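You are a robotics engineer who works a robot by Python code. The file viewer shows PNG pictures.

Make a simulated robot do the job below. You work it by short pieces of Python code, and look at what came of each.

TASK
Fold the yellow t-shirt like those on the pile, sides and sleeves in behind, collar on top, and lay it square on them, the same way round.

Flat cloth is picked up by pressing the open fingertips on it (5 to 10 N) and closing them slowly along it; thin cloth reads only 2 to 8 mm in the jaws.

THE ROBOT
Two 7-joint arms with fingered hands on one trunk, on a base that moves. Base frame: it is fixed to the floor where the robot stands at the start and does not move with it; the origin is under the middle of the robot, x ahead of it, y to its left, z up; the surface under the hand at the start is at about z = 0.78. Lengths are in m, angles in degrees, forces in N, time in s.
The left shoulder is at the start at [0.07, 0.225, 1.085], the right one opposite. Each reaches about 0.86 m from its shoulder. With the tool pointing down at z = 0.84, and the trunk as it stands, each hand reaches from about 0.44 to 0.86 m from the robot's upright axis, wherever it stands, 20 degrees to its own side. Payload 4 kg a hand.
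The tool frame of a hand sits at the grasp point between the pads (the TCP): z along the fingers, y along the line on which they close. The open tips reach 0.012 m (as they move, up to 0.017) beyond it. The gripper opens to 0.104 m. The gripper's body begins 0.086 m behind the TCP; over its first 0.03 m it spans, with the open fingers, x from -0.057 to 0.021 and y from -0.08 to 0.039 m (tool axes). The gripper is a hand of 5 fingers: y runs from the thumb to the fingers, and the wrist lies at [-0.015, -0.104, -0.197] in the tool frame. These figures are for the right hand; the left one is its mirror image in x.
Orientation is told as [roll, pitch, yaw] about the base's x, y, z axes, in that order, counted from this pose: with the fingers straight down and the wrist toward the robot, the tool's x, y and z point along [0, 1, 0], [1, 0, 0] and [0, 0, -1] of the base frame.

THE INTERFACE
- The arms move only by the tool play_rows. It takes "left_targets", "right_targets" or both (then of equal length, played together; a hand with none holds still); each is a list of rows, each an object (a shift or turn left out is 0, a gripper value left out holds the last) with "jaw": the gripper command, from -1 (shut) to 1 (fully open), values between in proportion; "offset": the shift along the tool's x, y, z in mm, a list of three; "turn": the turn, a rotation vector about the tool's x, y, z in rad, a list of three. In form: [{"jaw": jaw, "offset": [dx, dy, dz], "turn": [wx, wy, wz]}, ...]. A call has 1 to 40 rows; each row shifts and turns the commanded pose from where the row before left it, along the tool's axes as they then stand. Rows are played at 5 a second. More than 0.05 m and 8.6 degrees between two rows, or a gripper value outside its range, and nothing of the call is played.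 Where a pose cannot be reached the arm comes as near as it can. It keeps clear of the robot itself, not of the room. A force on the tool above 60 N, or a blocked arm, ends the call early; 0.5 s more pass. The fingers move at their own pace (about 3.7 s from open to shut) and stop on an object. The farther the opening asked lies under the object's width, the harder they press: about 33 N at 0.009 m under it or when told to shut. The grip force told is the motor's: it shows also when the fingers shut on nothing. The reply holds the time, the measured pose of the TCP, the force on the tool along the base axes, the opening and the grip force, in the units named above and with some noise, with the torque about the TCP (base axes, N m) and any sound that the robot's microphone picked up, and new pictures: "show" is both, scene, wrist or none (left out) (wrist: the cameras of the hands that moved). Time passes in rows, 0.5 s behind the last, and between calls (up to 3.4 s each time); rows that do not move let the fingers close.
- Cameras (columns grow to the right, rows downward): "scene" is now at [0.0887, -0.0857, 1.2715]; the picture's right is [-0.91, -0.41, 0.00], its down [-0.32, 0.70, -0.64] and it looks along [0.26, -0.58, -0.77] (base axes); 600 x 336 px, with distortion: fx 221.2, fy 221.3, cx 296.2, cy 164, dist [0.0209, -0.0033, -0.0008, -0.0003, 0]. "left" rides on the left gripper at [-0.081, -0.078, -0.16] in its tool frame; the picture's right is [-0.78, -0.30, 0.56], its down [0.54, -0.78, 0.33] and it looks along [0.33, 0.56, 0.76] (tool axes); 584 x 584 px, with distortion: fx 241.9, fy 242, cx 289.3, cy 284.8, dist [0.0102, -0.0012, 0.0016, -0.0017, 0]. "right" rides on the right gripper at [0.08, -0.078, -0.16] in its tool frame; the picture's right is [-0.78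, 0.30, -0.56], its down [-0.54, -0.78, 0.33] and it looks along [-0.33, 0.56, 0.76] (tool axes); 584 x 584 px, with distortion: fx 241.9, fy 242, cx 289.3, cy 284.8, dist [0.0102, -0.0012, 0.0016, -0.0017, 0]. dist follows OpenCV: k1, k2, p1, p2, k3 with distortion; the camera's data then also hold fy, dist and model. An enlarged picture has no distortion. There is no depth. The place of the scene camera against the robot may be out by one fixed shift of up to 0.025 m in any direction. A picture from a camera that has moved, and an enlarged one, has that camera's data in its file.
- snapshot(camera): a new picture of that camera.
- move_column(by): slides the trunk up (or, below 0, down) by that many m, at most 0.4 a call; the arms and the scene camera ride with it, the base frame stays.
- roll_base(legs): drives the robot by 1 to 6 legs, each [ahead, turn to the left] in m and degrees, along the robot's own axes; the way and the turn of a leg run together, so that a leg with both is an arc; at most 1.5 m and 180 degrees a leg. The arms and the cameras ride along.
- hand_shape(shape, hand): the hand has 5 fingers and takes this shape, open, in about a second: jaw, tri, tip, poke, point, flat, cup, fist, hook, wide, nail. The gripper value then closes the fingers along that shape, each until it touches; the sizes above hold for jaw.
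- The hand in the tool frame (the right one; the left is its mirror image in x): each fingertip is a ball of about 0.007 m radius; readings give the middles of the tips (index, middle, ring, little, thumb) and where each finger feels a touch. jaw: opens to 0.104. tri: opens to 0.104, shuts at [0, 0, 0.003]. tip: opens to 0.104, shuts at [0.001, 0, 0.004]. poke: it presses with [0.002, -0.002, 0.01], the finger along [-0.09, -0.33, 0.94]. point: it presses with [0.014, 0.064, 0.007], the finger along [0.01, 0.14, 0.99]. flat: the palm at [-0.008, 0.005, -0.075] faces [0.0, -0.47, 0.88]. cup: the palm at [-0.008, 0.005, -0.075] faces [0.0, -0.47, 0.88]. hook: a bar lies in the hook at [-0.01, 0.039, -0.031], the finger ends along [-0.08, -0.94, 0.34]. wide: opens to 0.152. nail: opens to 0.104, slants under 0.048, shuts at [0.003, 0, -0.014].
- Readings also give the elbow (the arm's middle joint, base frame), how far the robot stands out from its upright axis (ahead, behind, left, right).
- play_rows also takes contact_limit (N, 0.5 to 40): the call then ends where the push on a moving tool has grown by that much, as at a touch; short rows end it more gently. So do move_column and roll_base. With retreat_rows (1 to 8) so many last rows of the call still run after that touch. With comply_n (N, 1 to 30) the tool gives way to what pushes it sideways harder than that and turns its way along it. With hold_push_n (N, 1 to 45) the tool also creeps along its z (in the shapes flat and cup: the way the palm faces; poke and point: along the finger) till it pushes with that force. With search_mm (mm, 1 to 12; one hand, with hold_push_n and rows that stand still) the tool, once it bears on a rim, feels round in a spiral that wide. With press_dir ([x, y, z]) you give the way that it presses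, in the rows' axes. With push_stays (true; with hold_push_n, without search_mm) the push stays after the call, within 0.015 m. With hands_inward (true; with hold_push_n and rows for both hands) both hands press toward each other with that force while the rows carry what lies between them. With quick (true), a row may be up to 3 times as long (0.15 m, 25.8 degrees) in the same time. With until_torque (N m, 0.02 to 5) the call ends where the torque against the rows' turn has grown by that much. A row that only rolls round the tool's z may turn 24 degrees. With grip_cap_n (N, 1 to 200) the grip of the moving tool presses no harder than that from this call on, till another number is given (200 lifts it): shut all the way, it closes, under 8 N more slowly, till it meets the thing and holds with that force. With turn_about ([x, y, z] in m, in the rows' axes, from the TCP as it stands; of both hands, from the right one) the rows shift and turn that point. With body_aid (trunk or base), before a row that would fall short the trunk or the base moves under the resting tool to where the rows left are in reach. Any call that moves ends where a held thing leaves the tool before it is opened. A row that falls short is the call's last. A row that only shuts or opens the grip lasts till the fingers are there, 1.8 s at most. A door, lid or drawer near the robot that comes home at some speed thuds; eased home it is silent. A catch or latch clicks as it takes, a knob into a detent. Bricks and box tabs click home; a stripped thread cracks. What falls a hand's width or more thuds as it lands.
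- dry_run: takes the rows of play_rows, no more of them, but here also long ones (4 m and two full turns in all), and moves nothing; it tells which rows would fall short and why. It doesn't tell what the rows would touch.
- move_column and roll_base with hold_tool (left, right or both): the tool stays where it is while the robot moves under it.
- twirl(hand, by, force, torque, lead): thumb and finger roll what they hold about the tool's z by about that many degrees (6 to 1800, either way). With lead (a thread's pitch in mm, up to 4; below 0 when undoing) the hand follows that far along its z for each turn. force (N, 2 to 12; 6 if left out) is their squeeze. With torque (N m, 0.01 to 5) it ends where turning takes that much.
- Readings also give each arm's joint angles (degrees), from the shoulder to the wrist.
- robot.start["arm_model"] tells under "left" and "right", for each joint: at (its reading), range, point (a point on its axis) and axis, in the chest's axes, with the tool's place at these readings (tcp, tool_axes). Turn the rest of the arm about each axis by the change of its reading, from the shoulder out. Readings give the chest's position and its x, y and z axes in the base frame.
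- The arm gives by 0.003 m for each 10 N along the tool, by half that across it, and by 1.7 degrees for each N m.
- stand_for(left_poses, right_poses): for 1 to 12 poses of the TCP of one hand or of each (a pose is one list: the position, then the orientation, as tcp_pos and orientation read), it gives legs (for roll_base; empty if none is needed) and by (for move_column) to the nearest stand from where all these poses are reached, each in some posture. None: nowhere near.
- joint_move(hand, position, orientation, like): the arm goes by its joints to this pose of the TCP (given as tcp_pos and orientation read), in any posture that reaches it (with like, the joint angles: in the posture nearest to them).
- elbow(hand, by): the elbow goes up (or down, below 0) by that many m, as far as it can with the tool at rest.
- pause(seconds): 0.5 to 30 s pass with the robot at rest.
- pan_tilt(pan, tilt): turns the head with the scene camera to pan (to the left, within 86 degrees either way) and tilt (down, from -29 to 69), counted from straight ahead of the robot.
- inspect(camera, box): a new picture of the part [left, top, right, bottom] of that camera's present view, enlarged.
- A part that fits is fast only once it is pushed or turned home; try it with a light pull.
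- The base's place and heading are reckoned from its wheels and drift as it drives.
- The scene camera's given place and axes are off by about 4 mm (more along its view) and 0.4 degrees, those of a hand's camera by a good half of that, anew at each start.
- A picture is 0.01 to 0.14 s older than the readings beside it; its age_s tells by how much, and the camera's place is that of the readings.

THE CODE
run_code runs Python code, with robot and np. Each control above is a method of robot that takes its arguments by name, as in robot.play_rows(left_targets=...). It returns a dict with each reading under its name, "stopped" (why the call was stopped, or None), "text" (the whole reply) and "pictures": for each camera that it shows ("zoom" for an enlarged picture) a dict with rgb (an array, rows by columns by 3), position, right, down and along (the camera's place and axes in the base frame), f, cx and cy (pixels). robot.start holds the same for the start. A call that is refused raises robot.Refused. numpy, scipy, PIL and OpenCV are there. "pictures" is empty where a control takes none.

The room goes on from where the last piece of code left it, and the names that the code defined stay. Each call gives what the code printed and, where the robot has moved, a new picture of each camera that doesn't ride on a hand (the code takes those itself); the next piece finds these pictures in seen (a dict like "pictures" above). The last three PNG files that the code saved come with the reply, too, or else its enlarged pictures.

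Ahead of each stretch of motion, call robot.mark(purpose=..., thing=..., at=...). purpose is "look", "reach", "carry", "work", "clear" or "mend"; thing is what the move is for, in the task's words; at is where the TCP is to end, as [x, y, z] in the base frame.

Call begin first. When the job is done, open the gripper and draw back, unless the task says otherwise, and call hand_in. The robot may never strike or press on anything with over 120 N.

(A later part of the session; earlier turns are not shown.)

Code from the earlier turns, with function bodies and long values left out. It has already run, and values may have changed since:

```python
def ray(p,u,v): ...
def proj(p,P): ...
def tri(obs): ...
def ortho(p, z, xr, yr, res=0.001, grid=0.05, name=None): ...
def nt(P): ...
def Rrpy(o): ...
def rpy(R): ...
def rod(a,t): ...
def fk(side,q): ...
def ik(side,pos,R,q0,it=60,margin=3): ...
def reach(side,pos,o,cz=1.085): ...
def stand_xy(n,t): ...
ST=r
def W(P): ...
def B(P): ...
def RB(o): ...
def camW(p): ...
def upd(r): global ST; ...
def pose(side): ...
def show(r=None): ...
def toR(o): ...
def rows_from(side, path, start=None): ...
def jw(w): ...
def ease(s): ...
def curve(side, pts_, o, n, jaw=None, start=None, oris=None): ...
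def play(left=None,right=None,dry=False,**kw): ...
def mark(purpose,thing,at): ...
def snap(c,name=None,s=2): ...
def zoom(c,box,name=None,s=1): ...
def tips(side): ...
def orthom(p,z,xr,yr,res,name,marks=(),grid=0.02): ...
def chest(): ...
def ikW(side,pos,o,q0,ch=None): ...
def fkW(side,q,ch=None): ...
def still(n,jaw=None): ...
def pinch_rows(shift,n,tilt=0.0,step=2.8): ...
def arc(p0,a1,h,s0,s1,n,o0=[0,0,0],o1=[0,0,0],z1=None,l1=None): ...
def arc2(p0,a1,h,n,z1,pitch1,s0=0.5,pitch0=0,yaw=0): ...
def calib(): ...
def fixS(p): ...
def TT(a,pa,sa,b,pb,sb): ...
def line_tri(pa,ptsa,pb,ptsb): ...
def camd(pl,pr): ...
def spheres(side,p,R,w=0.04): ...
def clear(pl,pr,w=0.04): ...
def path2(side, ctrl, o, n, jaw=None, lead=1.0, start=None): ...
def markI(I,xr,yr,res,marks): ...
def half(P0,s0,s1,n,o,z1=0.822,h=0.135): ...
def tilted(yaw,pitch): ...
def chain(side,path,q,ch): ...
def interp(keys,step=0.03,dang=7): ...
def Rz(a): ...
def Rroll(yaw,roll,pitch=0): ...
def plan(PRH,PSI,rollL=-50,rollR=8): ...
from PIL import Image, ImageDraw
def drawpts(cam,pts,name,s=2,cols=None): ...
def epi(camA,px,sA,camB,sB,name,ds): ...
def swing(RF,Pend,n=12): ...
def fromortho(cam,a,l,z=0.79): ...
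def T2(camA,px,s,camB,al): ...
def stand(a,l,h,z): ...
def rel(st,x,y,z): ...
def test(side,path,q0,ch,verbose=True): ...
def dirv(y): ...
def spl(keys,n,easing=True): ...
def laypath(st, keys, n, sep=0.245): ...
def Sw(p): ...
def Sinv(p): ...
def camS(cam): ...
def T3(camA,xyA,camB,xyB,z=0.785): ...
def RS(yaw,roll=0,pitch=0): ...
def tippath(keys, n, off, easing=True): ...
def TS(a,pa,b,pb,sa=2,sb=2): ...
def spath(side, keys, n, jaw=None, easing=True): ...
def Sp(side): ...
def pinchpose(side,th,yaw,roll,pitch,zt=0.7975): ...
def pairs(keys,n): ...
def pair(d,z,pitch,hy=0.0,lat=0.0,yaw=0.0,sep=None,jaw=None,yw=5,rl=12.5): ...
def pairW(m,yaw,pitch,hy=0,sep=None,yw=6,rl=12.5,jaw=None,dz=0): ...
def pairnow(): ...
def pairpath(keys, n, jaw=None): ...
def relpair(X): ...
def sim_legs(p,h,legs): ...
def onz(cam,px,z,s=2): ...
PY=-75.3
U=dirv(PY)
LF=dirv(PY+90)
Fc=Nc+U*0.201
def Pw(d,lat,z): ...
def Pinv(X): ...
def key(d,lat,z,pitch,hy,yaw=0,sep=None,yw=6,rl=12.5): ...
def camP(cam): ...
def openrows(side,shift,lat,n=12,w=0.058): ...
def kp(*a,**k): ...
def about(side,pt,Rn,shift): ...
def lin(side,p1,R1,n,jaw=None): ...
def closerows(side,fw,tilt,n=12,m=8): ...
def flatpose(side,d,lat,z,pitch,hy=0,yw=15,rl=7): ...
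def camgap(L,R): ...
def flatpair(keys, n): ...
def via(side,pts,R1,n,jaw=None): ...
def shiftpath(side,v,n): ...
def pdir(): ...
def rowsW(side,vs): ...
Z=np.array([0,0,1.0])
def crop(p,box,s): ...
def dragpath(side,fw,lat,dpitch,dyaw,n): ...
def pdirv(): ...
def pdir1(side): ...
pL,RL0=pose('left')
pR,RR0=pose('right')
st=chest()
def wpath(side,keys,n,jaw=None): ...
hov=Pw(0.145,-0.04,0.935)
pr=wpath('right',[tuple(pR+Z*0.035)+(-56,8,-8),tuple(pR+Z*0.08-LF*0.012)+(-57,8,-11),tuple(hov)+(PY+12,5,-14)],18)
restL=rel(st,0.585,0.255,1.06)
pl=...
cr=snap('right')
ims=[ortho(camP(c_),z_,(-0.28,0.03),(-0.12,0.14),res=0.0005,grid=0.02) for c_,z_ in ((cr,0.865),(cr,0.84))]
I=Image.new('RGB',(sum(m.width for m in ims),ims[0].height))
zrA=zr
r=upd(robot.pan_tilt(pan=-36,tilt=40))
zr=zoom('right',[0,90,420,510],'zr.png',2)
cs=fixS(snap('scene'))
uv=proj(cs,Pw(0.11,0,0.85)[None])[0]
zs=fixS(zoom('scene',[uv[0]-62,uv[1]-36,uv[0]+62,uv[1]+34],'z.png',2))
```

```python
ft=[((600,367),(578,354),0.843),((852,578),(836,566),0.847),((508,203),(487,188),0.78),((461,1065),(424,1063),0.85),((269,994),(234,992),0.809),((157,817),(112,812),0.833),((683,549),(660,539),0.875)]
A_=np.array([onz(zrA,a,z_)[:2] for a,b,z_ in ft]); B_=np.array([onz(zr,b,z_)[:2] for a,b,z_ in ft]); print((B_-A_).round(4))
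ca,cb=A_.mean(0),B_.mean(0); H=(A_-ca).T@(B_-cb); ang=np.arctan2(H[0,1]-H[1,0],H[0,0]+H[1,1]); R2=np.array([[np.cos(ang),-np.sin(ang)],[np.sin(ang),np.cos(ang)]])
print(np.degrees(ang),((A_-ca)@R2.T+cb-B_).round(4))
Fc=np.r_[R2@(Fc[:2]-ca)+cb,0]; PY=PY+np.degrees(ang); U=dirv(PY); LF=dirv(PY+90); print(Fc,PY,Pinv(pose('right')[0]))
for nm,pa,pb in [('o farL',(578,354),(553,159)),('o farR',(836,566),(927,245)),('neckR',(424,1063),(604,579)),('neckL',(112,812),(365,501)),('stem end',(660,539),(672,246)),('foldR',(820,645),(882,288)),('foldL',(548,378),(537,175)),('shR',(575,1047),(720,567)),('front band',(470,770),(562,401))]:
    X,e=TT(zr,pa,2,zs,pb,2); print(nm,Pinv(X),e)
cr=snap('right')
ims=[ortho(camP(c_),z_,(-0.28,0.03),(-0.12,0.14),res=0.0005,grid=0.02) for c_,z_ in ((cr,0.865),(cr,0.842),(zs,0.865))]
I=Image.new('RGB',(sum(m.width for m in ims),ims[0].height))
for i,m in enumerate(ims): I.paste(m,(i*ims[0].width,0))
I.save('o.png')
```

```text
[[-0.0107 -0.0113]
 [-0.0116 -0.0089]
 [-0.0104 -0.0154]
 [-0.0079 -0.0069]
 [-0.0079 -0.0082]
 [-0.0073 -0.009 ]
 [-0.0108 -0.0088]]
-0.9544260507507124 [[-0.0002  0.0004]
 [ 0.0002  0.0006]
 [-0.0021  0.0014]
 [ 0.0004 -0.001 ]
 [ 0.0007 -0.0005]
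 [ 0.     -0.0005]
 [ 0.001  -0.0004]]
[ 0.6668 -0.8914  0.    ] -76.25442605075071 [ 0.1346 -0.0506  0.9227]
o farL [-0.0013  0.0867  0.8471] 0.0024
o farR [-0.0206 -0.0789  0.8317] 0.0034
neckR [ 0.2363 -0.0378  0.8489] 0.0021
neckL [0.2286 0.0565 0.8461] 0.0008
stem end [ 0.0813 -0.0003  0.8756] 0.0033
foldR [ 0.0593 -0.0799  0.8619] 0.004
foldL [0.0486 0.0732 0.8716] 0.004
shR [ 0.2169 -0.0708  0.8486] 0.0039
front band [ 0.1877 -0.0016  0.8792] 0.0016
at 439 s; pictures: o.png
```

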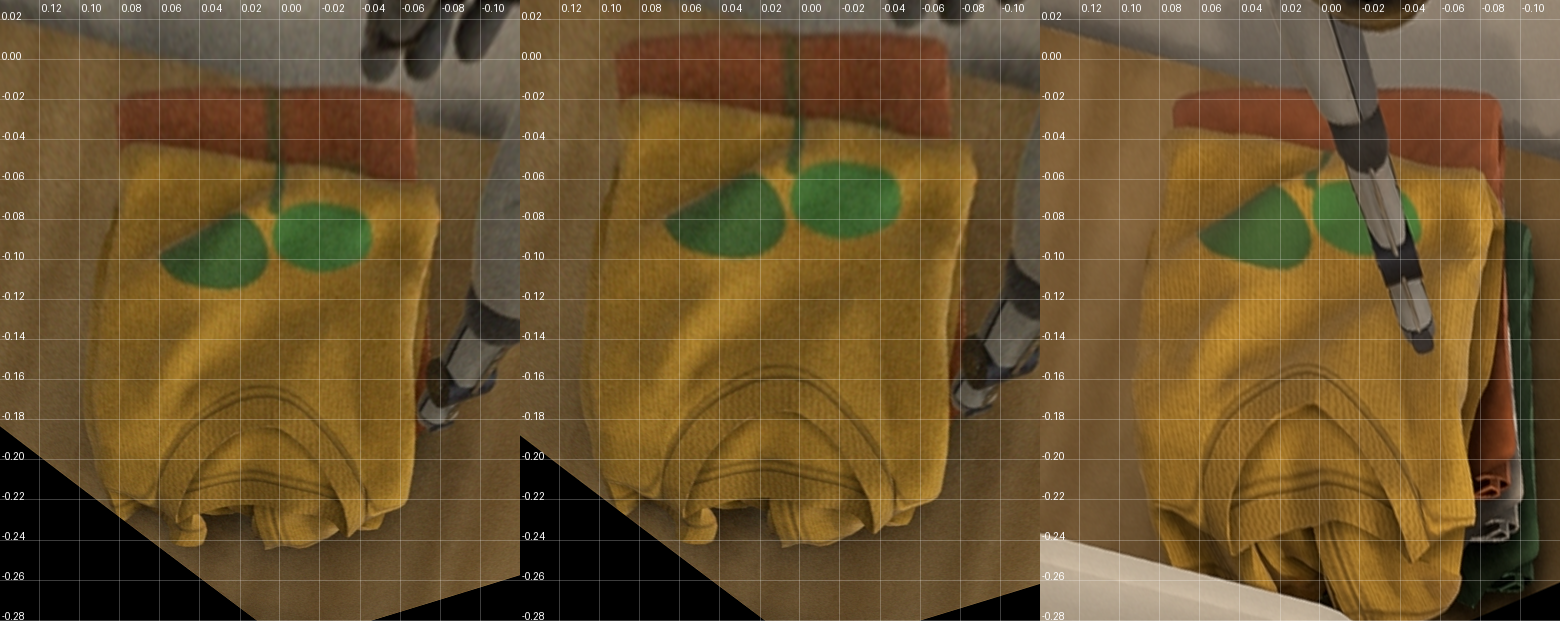

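```python
WG=0.05; Rg=Rroll(PY-3,0,8)
fing=np.array([-0.0025,WG/2+0.007,0.004]); thb=np.array([0,-WG/2-0.008,0.002])
Pg=Pw(0.031,-0.021,0.8530)-Rg@fing; print(Pinv(Pg),'thumb',Pinv(Pg+Rg@thb))
pre=Pg+Z*0.034
pr=wpath('right',[tuple(Pw(0.095,-0.033,0.922))+(PY+3,2,-2),tuple(pre)+(PY-3,0,8)],11,jw(WG))
full=pr+[(Pg,Rg,None),(Pw(0.08,-0.018,0.865),Rg,None),(Pw(0.055,-0.017,0.878),Rroll(PY,0,2),None),(Pw(0.022,-0.015,0.87),Rroll(PY+4,0,-4),None)]
Q,E=test('right',full,ST['right_joint angles'],chest()); print(Q[-5:].round())
r=play(None,full,dry=True); assert 'every row is in reach' in r['text']
mark('mend','yellow t-shirt',Pg)
r=play(None,pr); print(np.array([Pinv(t) for t in tips('right')]))
zr=zoom('right',[40,130,400,490],'zr.png',2); zs=fixS(zoom('scene',[255,118,345,172],'z.png',2))
orthom(camP(zr),0.86,(-0.20,0.03),(-0.11,0.12),0.0003,'o.png',[(-Pinv(t)[0],Pinv(t)[1]) for t in tips('right')])
```

```text
[ 0.062  -0.0169  0.8614] thumb [ 0.0949 -0.0151  0.864 ]
right err [0.] margin [ 88.  69.  67.  46. 109.  34.  88.] qend [ 79.  48. -80.  51.  46. -66.  67.]
[[ 82.  47. -77.  50.  55. -80.  66.]
 [ 79.  46. -77.  48.  55. -76.  68.]
 [ 79.  48. -78.  56.  54. -79.  72.]
 [ 80.  49. -79.  55.  50. -75.  70.]
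 [ 79.  48. -80.  51.  46. -66.  67.]]
every row is in reach
right fingertips at the last pose, as now bent (base frame): [[0.111, -1.452, 0.871], [0.094, -1.45, 0.87], [0.077, -1.449, 0.874], [0.062, -1.443, 0.893], [0.117, -1.334, 0.864]]
t 441.2 stopped None
left pos [ 0.7868 -0.0734  1.0573] rpy [-10.1 -40.  -26.3] F [ 0.1  0.2 -1.1] w 0.0 gf 0.0 q [124.9, 74.0, -127.3, 122.4, 18.1, -27.5, 90.6] elb [0.465 0.323 1.177]
right pos [ 0.6355 -0.8348  0.8956] rpy [ -0.1   7.9 -79. ] F [-2.  -0.2 -0.3] w 0.0499 gf 0.0 q [81.5, 46.5, -75.6, 49.8, 53.8, -80.1, 65.9] elb [ 0.312 -0.665  1.095]
stops so far: 1
[[ 0.031  -0.0121  0.8876]
 [ 0.0319 -0.0302  0.8879]
 [ 0.0306 -0.0471  0.8907]
 [ 0.0285 -0.0607  0.9036]
 [ 0.0953 -0.0153  0.8972]]
at 441 s; pictures: scene, zr.png, z.png, o.png
```

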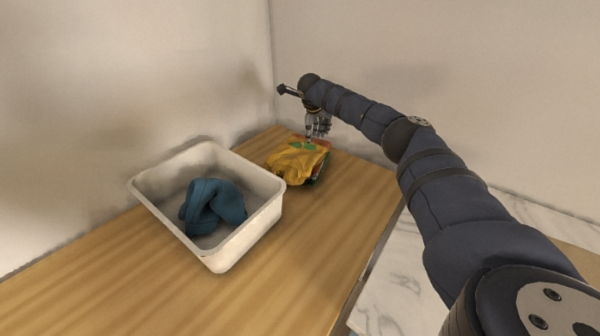

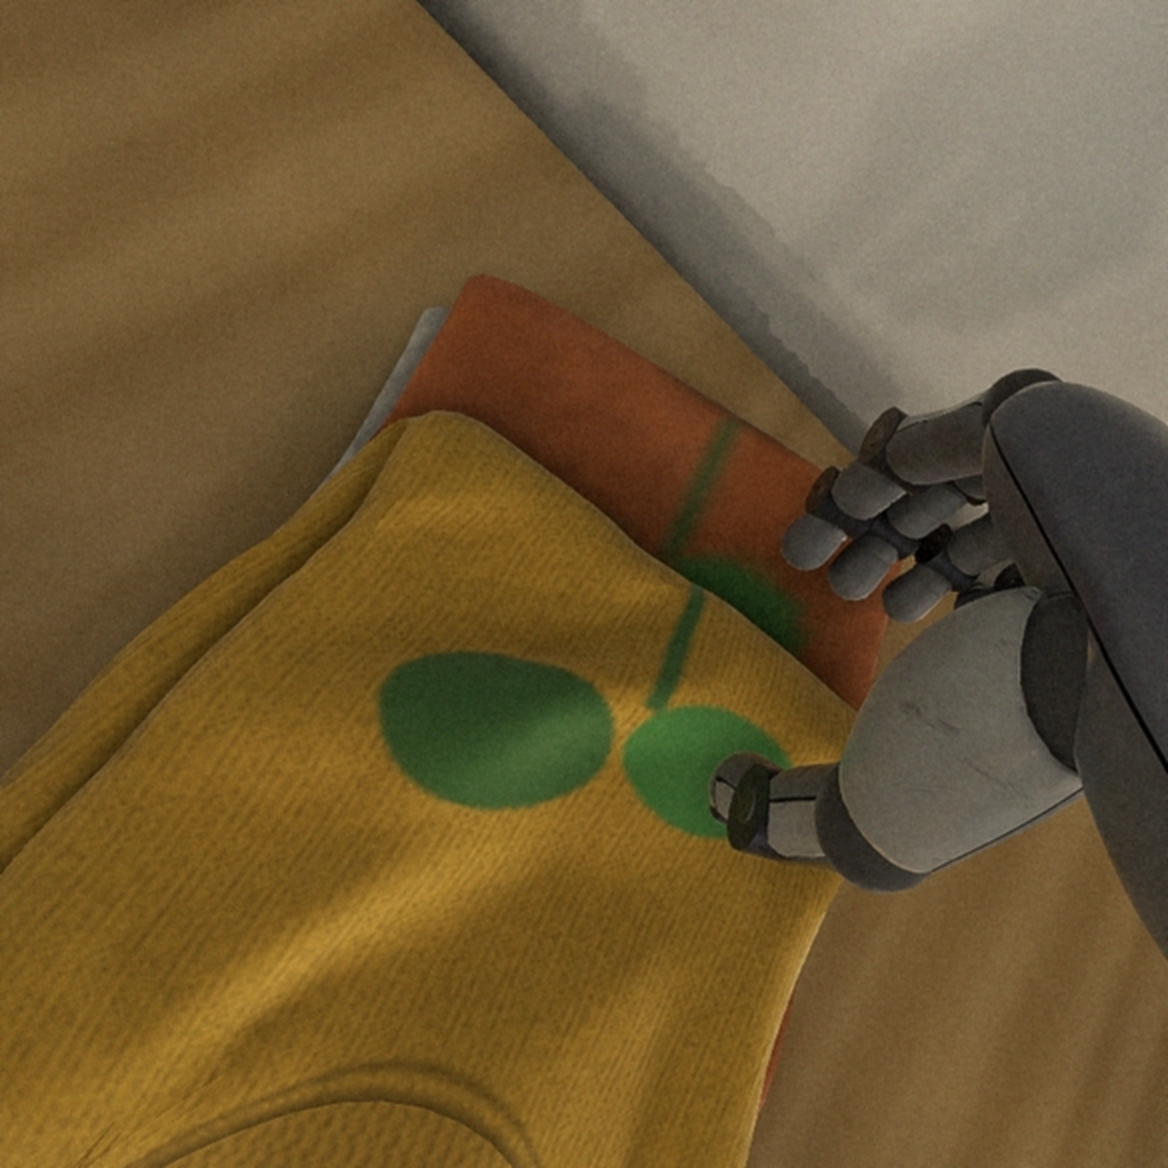

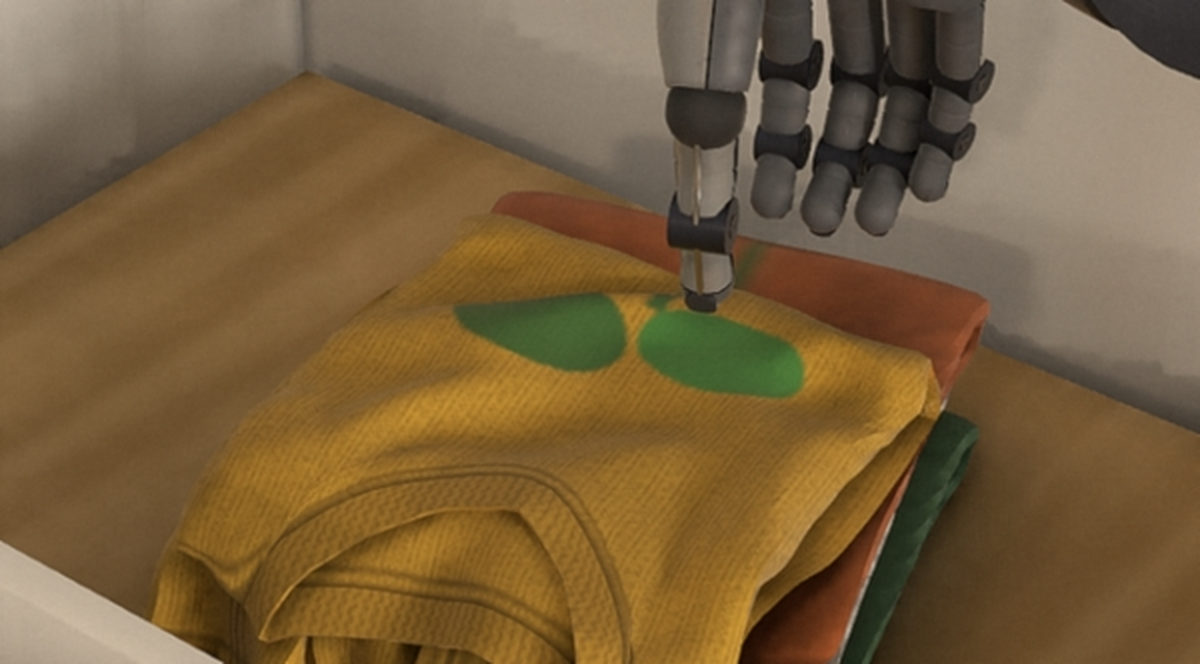

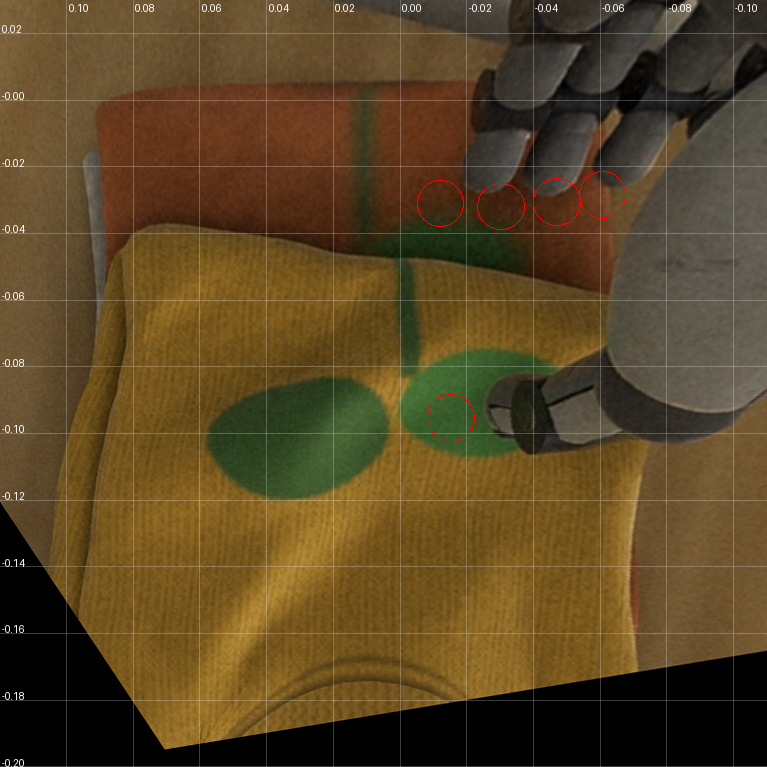

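```python
pr=lin('right',Pg,Rg,7)
r=play(None,pr); assert r['stopped'] is None; print(np.array([Pinv(t) for t in tips('right')]))
zs0=fixS(zoom('scene',[255,118,345,172],'z0.png',2))
assert np.linalg.norm(r['right_force'])<12
r=upd(robot.play_rows(right_targets=pinch_rows(-19,12),grip_cap_n=14)); show(r); print(ST['right_fingertips']); print(np.array([Pinv(t) for t in tips('right')]))
zr=zoom('right',[40,130,400,490],'zr.png',2); zs=fixS(zoom('scene',[240,115,360,190],'z.png',2))
```

```text
t 443.0 stopped None
left pos [ 0.7868 -0.0732  1.0573] rpy [-10.1 -40.  -26.3] F [ 0.2  0.4 -1.2] w 0.0 gf 0.0 q [124.9, 74.0, -127.3, 122.4, 18.1, -27.5, 90.6] elb [0.465 0.323 1.177]
right pos [ 0.6361 -0.8354  0.8611] rpy [ -0.1   7.9 -79.5] F [-2.1 -0.5  1.7] w 0.0501 gf 0.1 q [78.1, 45.6, -75.3, 48.2, 53.1, -76.8, 67.3] elb [ 0.314 -0.661  1.08 ]
stops so far: 1
[[ 0.0303 -0.012   0.8531]
 [ 0.0313 -0.03    0.8534]
 [ 0.0301 -0.0469  0.8562]
 [ 0.0282 -0.0605  0.8691]
 [ 0.0945 -0.0146  0.8627]]
t 445.8 stopped None
left pos [ 0.7865 -0.0732  1.0574] rpy [-10.1 -40.  -26.3] F [ 0.2  0.3 -1.2] w 0.0 gf 0.0 q [125.1, 74.0, -127.3, 122.4, 18.4, -27.5, 90.5] elb [0.465 0.323 1.176]
right pos [ 0.6322 -0.8171  0.865 ] rpy [ -0.1   7.9 -79.5] F [-1.7 -1.7  2.7] w 0.0 gf 14.2 q [79.0, 48.0, -78.1, 55.2, 54.3, -78.9, 71.9] elb [ 0.303 -0.668  1.084]
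stops so far: 1
[[0.0059, 0.0049, 0.0042], [-0.0113, 0.0053, 0.0071], [-0.0283, 0.0, 0.0009], [-0.0432, 0.0024, -0.0112], [0.0001, -0.013, 0.0047]]
[[ 0.0758 -0.0103  0.8602]
 [ 0.0767 -0.0275  0.8573]
 [ 0.0821 -0.0442  0.8642]
 [ 0.0789 -0.0593  0.8758]
 [ 0.0938 -0.0151  0.8621]]
at 446 s; pictures: scene, z0.png, zr.png, z.png
```

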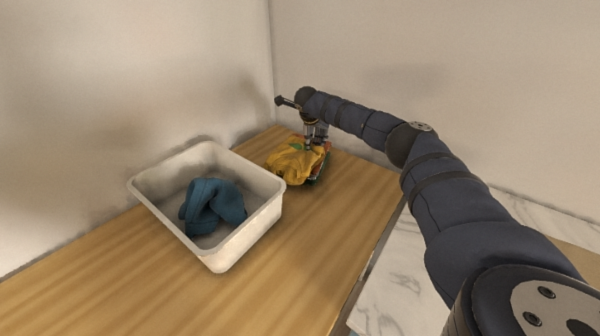

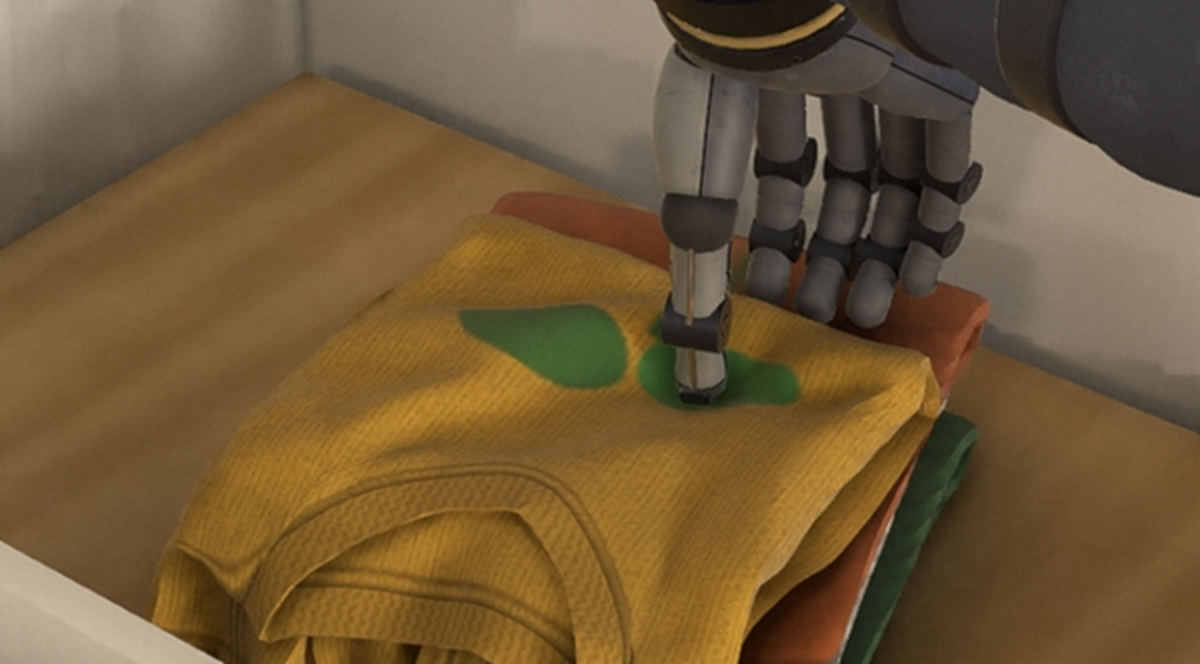

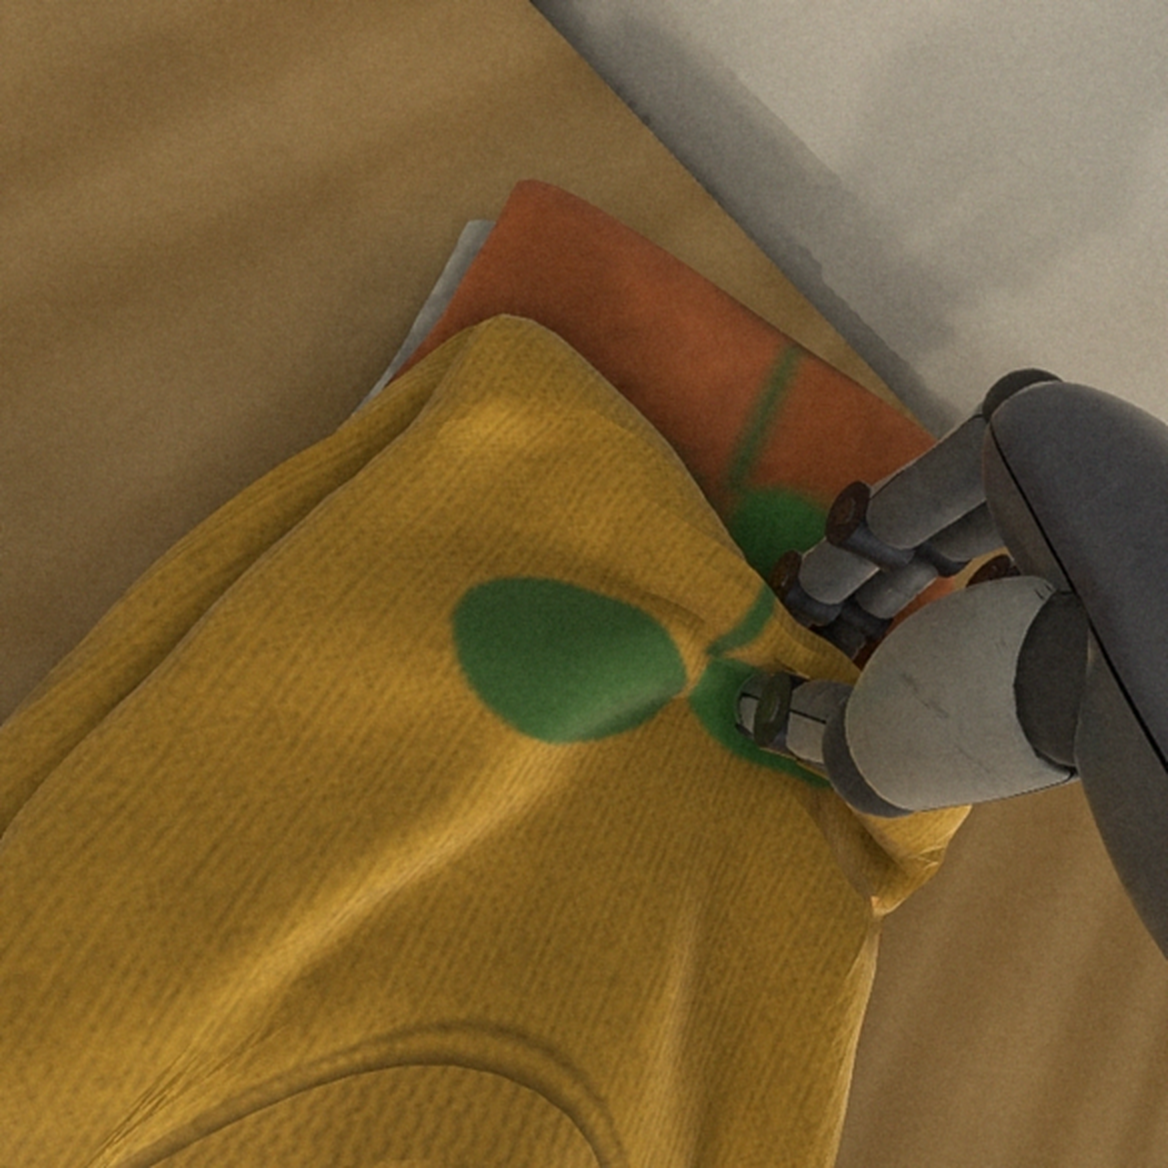

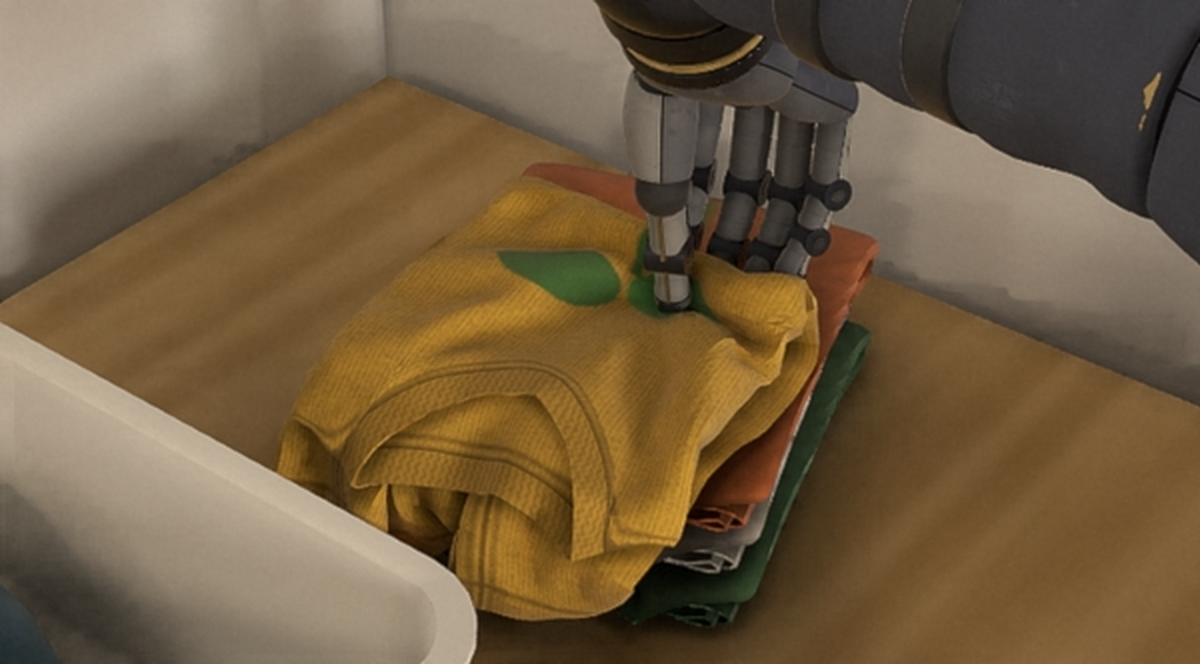

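```python
zs0=zs; p0=pose('right')[0]
pr=wpath('right',[tuple(p0+U*0.008+Z*0.009)+(PY-2.5,0,8),tuple(p0+U*0.035+LF*0.003+Z*0.012)+(PY+0.5,0,7)],9)
mark('mend','yellow t-shirt',pr[-1][0])
r=play(None,pr); print(ST['right_fingertips'],Pinv(pose('right')[0]))
zr=zoom('right',[0,110,450,560],'zr.png',2); zs=fixS(zoom('scene',[240,115,360,190],'z.png',2))
```

```text
t 448.3 stopped None
left pos [ 0.7869 -0.0734  1.0572] rpy [-10.1 -40.  -26.3] F [ 0.2  0.3 -1.1] w 0.0 gf 0.1 q [125.1, 74.0, -127.3, 122.4, 18.4, -27.5, 90.5] elb [0.465 0.323 1.176]
right pos [ 0.6442 -0.85    0.8759] rpy [  0.3   7.  -75.7] F [-2.1 -0.5  0.9] w 0.0 gf 14.4 q [80.7, 44.4, -76.9, 43.5, 55.0, -73.6, 60.8] elb [ 0.321 -0.658  1.089]
stops so far: 1
[[0.0063, 0.005, 0.0037], [-0.0113, 0.0053, 0.0071], [-0.0283, 0.0, 0.0009], [-0.0432, 0.0024, -0.0112], [0.0016, -0.0118, 0.0042]] [ 0.0456 -0.0122  0.8759]
at 448 s; pictures: scene, zr.png, z.png
```

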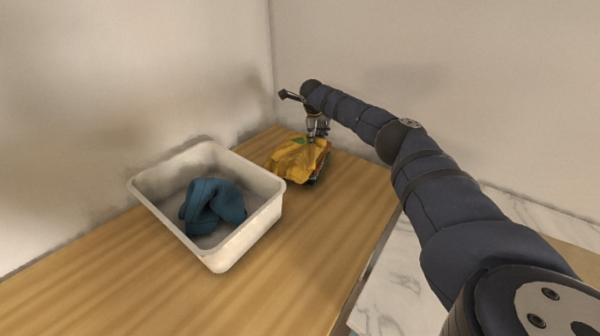

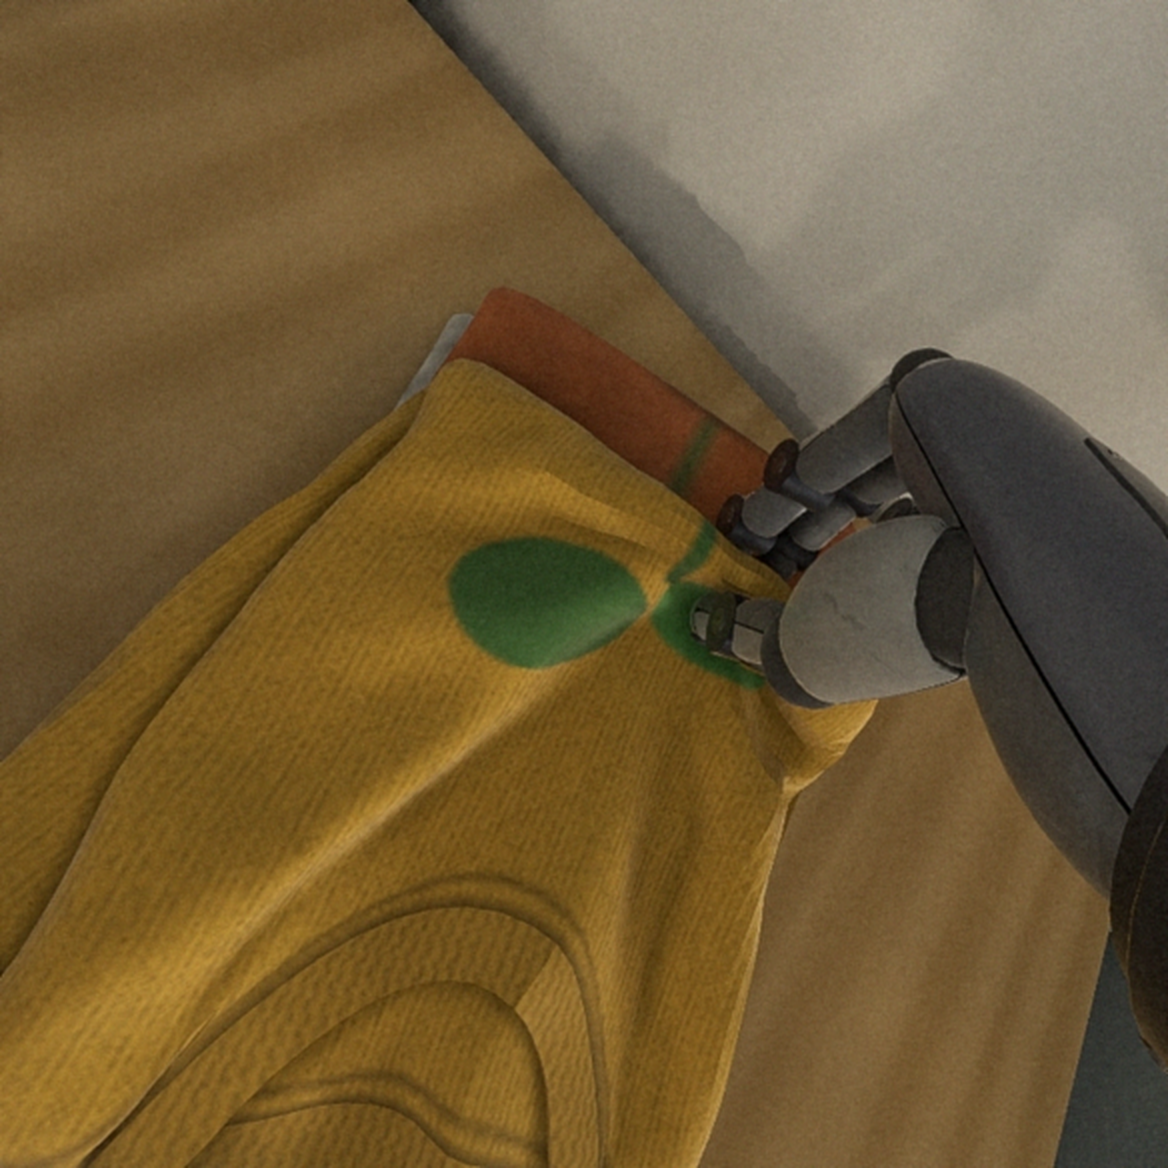

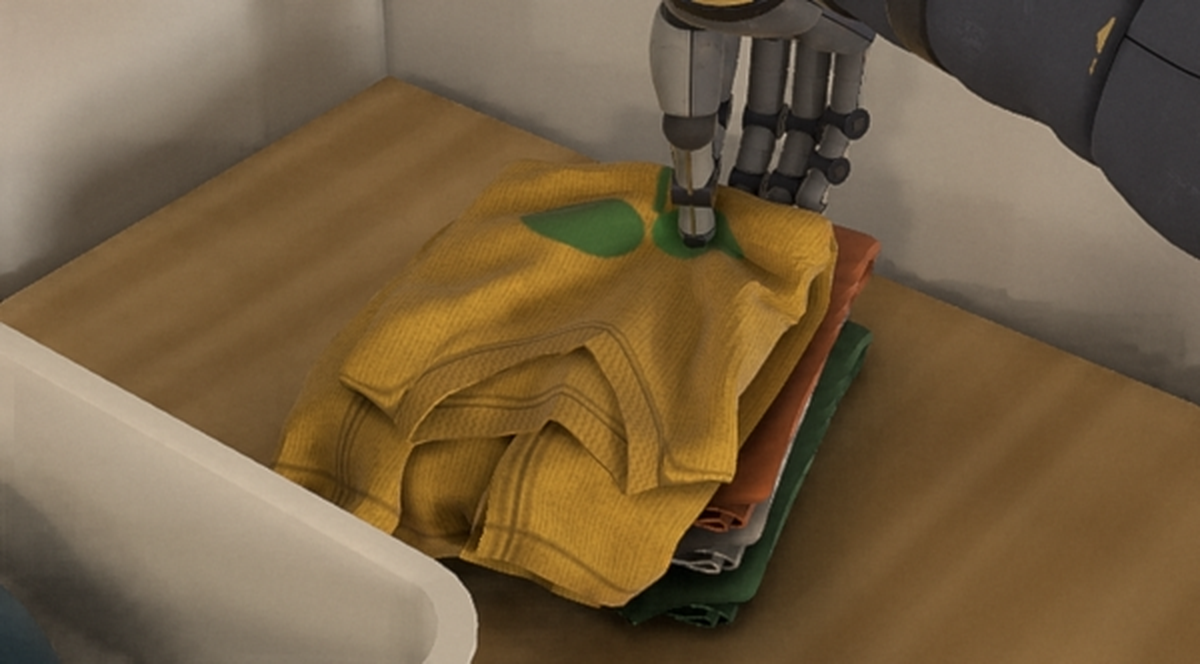

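```python
zs0=zs; p0=pose('right')[0]
pr=wpath('right',[tuple(p0+U*0.026+LF*0.002+Z*0.001)+(PY+2.5,0,3)],7)
r=play(None,pr,dry=True); assert 'every row is in reach' in r['text']
mark('mend','yellow t-shirt',pr[-1][0])
r=play(None,pr); print(ST['right_fingertips'],Pinv(pose('right')[0]))
cr=snap('right','r.png',2); zs=fixS(zoom('scene',[240,115,360,190],'z.png',2))
```

```text
every row is in reach
right fingertips at the last pose, as now bent (base frame): [[0.121, -1.401, 0.872], [0.103, -1.399, 0.87], [0.087, -1.392, 0.876], [0.072, -1.393, 0.889], [0.117, -1.384, 0.873]]
t 450.1 stopped None
left pos [ 0.7869 -0.0733  1.0573] rpy [-10.1 -40.  -26.3] F [-0.5  0.1 -0.7] w 0.0 gf 0.2 q [125.1, 74.0, -127.3, 122.4, 18.4, -27.5, 90.5] elb [0.465 0.323 1.176]
right pos [ 0.652  -0.8753  0.8768] rpy [  0.1   3.1 -73.8] F [-0.1  1.7  0.3] w 0.0 gf 13.7 q [81.1, 42.0, -77.1, 36.8, 52.8, -68.2, 56.5] elb [ 0.333 -0.65   1.089]
stops so far: 1
[[0.0063, 0.005, 0.0037], [-0.0113, 0.0053, 0.0071], [-0.0283, 0.0, 0.0009], [-0.0432, 0.0024, -0.0112], [0.0016, -0.0118, 0.0042]] [ 0.0192 -0.0105  0.8768]
at 450 s; pictures: scene, r.png, z.png
```

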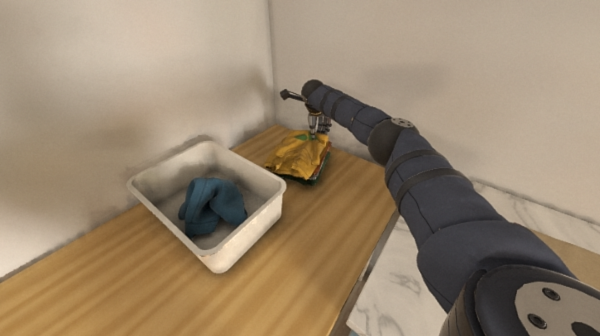

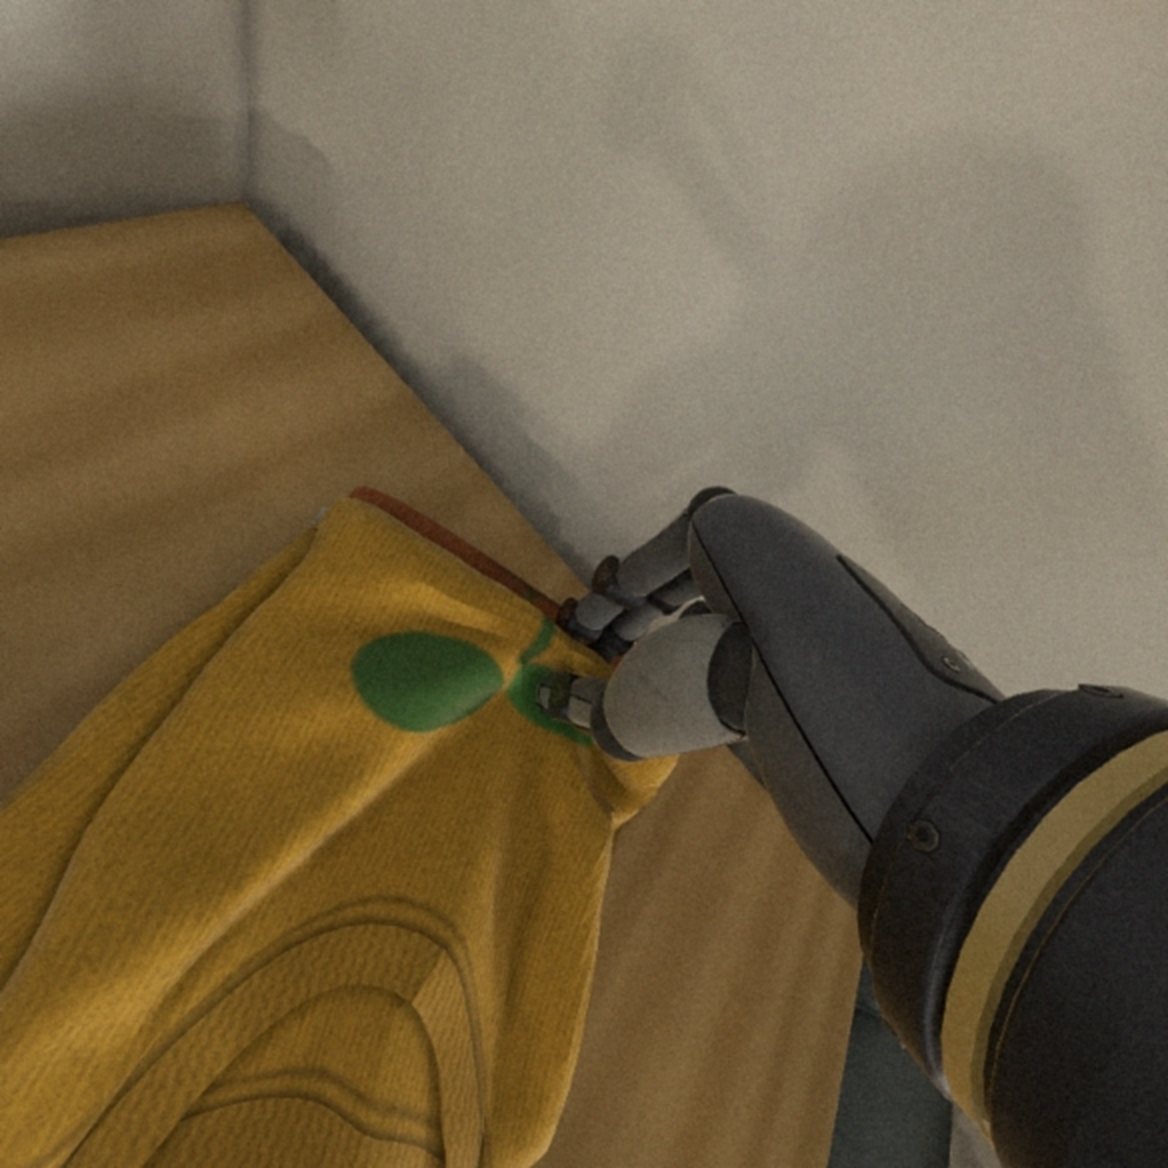

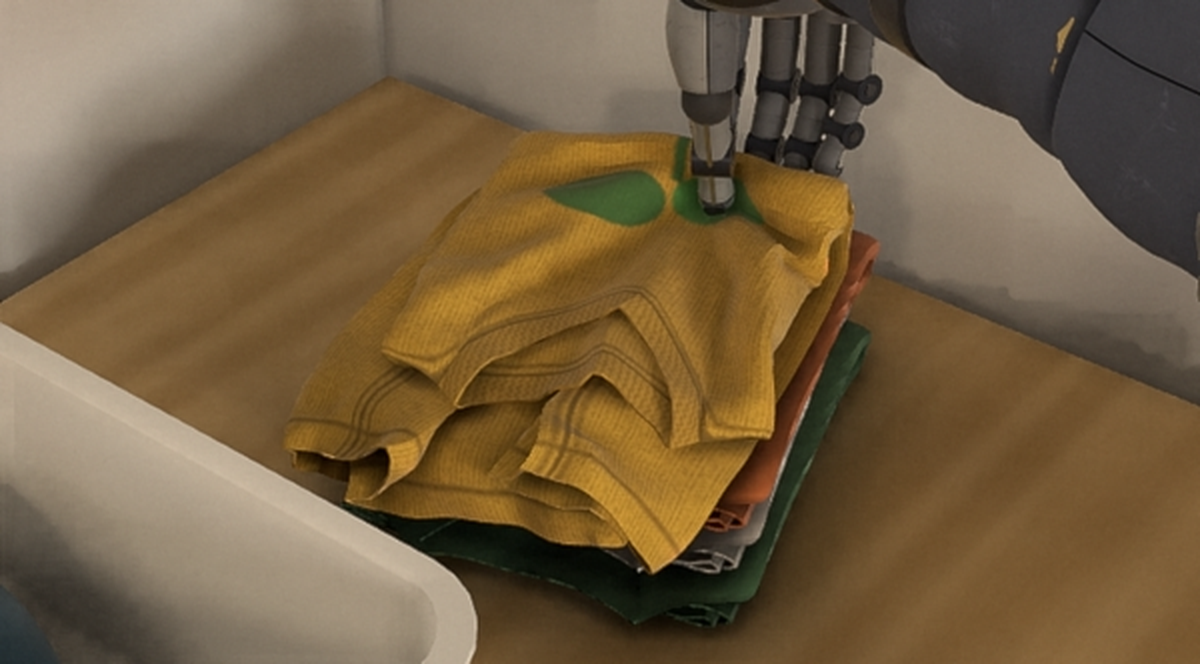

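```python
cs=fixS(snap('scene'))
# correct the head camera's lateral offset with the hand's own thumb tip
tt=tips('right')[4]; print('thumb px',proj(zs,tt[None])*2,'seen about (716,196)')
for nm,px,z_ in [('hemR corner',(653,572),0.838),('hem bottom R',(625,546),0.838),('hem bottom L',(347,500),0.835),('hem flap R',(521,470),0.86),('hemL corner',(287,447),0.838),('neckR',(670,447),0.865),('neckL',(455,407),0.862),('shR',(770,436),0.862),('shL',(383,351),0.86),('o farR',(878,240),0.847),('o shR',(768,500),0.833),('green neckR',(638,622),0.791)]:
    print(nm,Pinv(onz(zs,px,z_)))
ims=[ortho(camP(c_),z_,(-0.27,0.05),(-0.12,0.14),res=0.0005,grid=0.02) for c_,z_ in ((cr,0.862),(zs,0.84),(zs,0.862))]
I=Image.new('RGB',(sum(m.width for m in ims),ims[0].height))
for i,m in enumerate(ims): I.paste(m,(i*ims[0].width,0))
I.save('o.png')
```

```text
thumb px [[695.5545 198.2227]] seen about (716,196)
hemR corner [ 0.2213 -0.064   0.838 ]
hem bottom R [ 0.2123 -0.0493  0.838 ]
hem bottom L [0.2273 0.0603 0.835 ]
hem flap R [ 0.211  -0.0065  0.86  ]
hemL corner [0.2117 0.0952 0.838 ]
neckR [ 0.1823 -0.0549  0.865 ]
neckL [0.1892 0.0312 0.862 ]
shR [ 0.158  -0.0864  0.862 ]
shL [0.1661 0.0744 0.86  ]
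o farR [-0.0073 -0.0826  0.847 ]
o shR [ 0.1614 -0.0888  0.833 ]
green neckR [ 0.2038 -0.0524  0.791 ]
at 450 s; pictures: o.png
```

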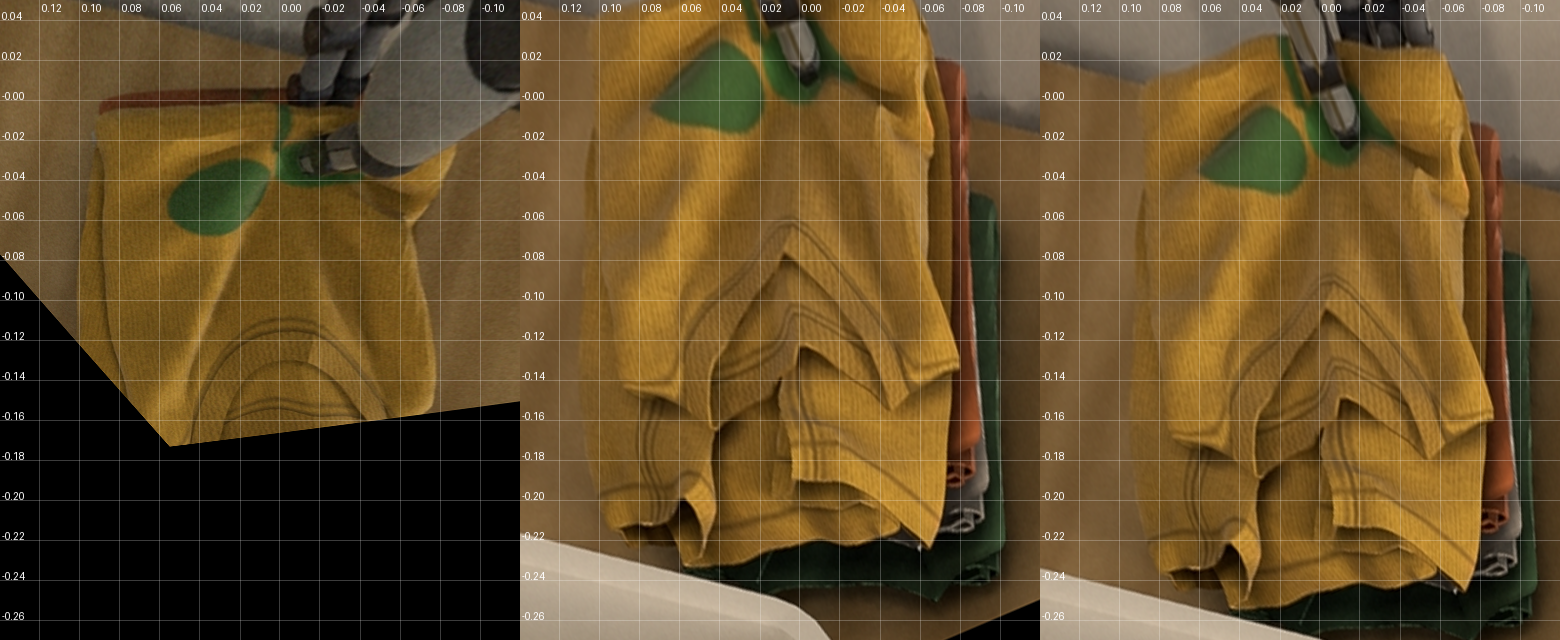

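```python
zq=zoom('right',[100,80,340,320],'zr.png',2)
print([Pinv(onz(zr,p_,0.78)).tolist() for p_ in [(410,0),(600,205),(790,425)]])
wall=[Pinv(onz(zr,p_,0.78)) for p_ in [(410,0),(790,425)]]
k=(wall[1][0]-wall[0][0])/(wall[1][1]-wall[0][1]); print('table edge d at lat 0,-0.06:',wall[0][0]+k*(0-wall[0][1]),wall[0][0]+k*(-0.06-wall[0][1]))
p0=pose('right')[0]
pr=wpath('right',[tuple(p0+U*0.025+LF*0.001-Z*0.003)+(PY+3,0,-4)],7)
C,rad=spheres('right',pr[-1][0],pr[-1][1],0.035); print('hand foremost d',min(Pinv(c)[0]-r_ for c,r_ in zip(C,rad)))
r=play(None,pr,dry=True)
```

```text
[[-0.1379, 0.2019, 0.78], [-0.113, 0.0878, 0.78], [-0.0753, -0.0523, 0.78]]
table edge d at lat 0,-0.06: -0.0881795436664044 -0.07340377655389456
hand foremost d -0.0494
every row is in reach
right fingertips at the last pose, as now bent (base frame): [[0.118, -1.427, 0.87], [0.1, -1.425, 0.868], [0.084, -1.418, 0.873], [0.069, -1.417, 0.886], [0.114, -1.409, 0.869]]
at 450 s; pictures: scene, zr.png
```

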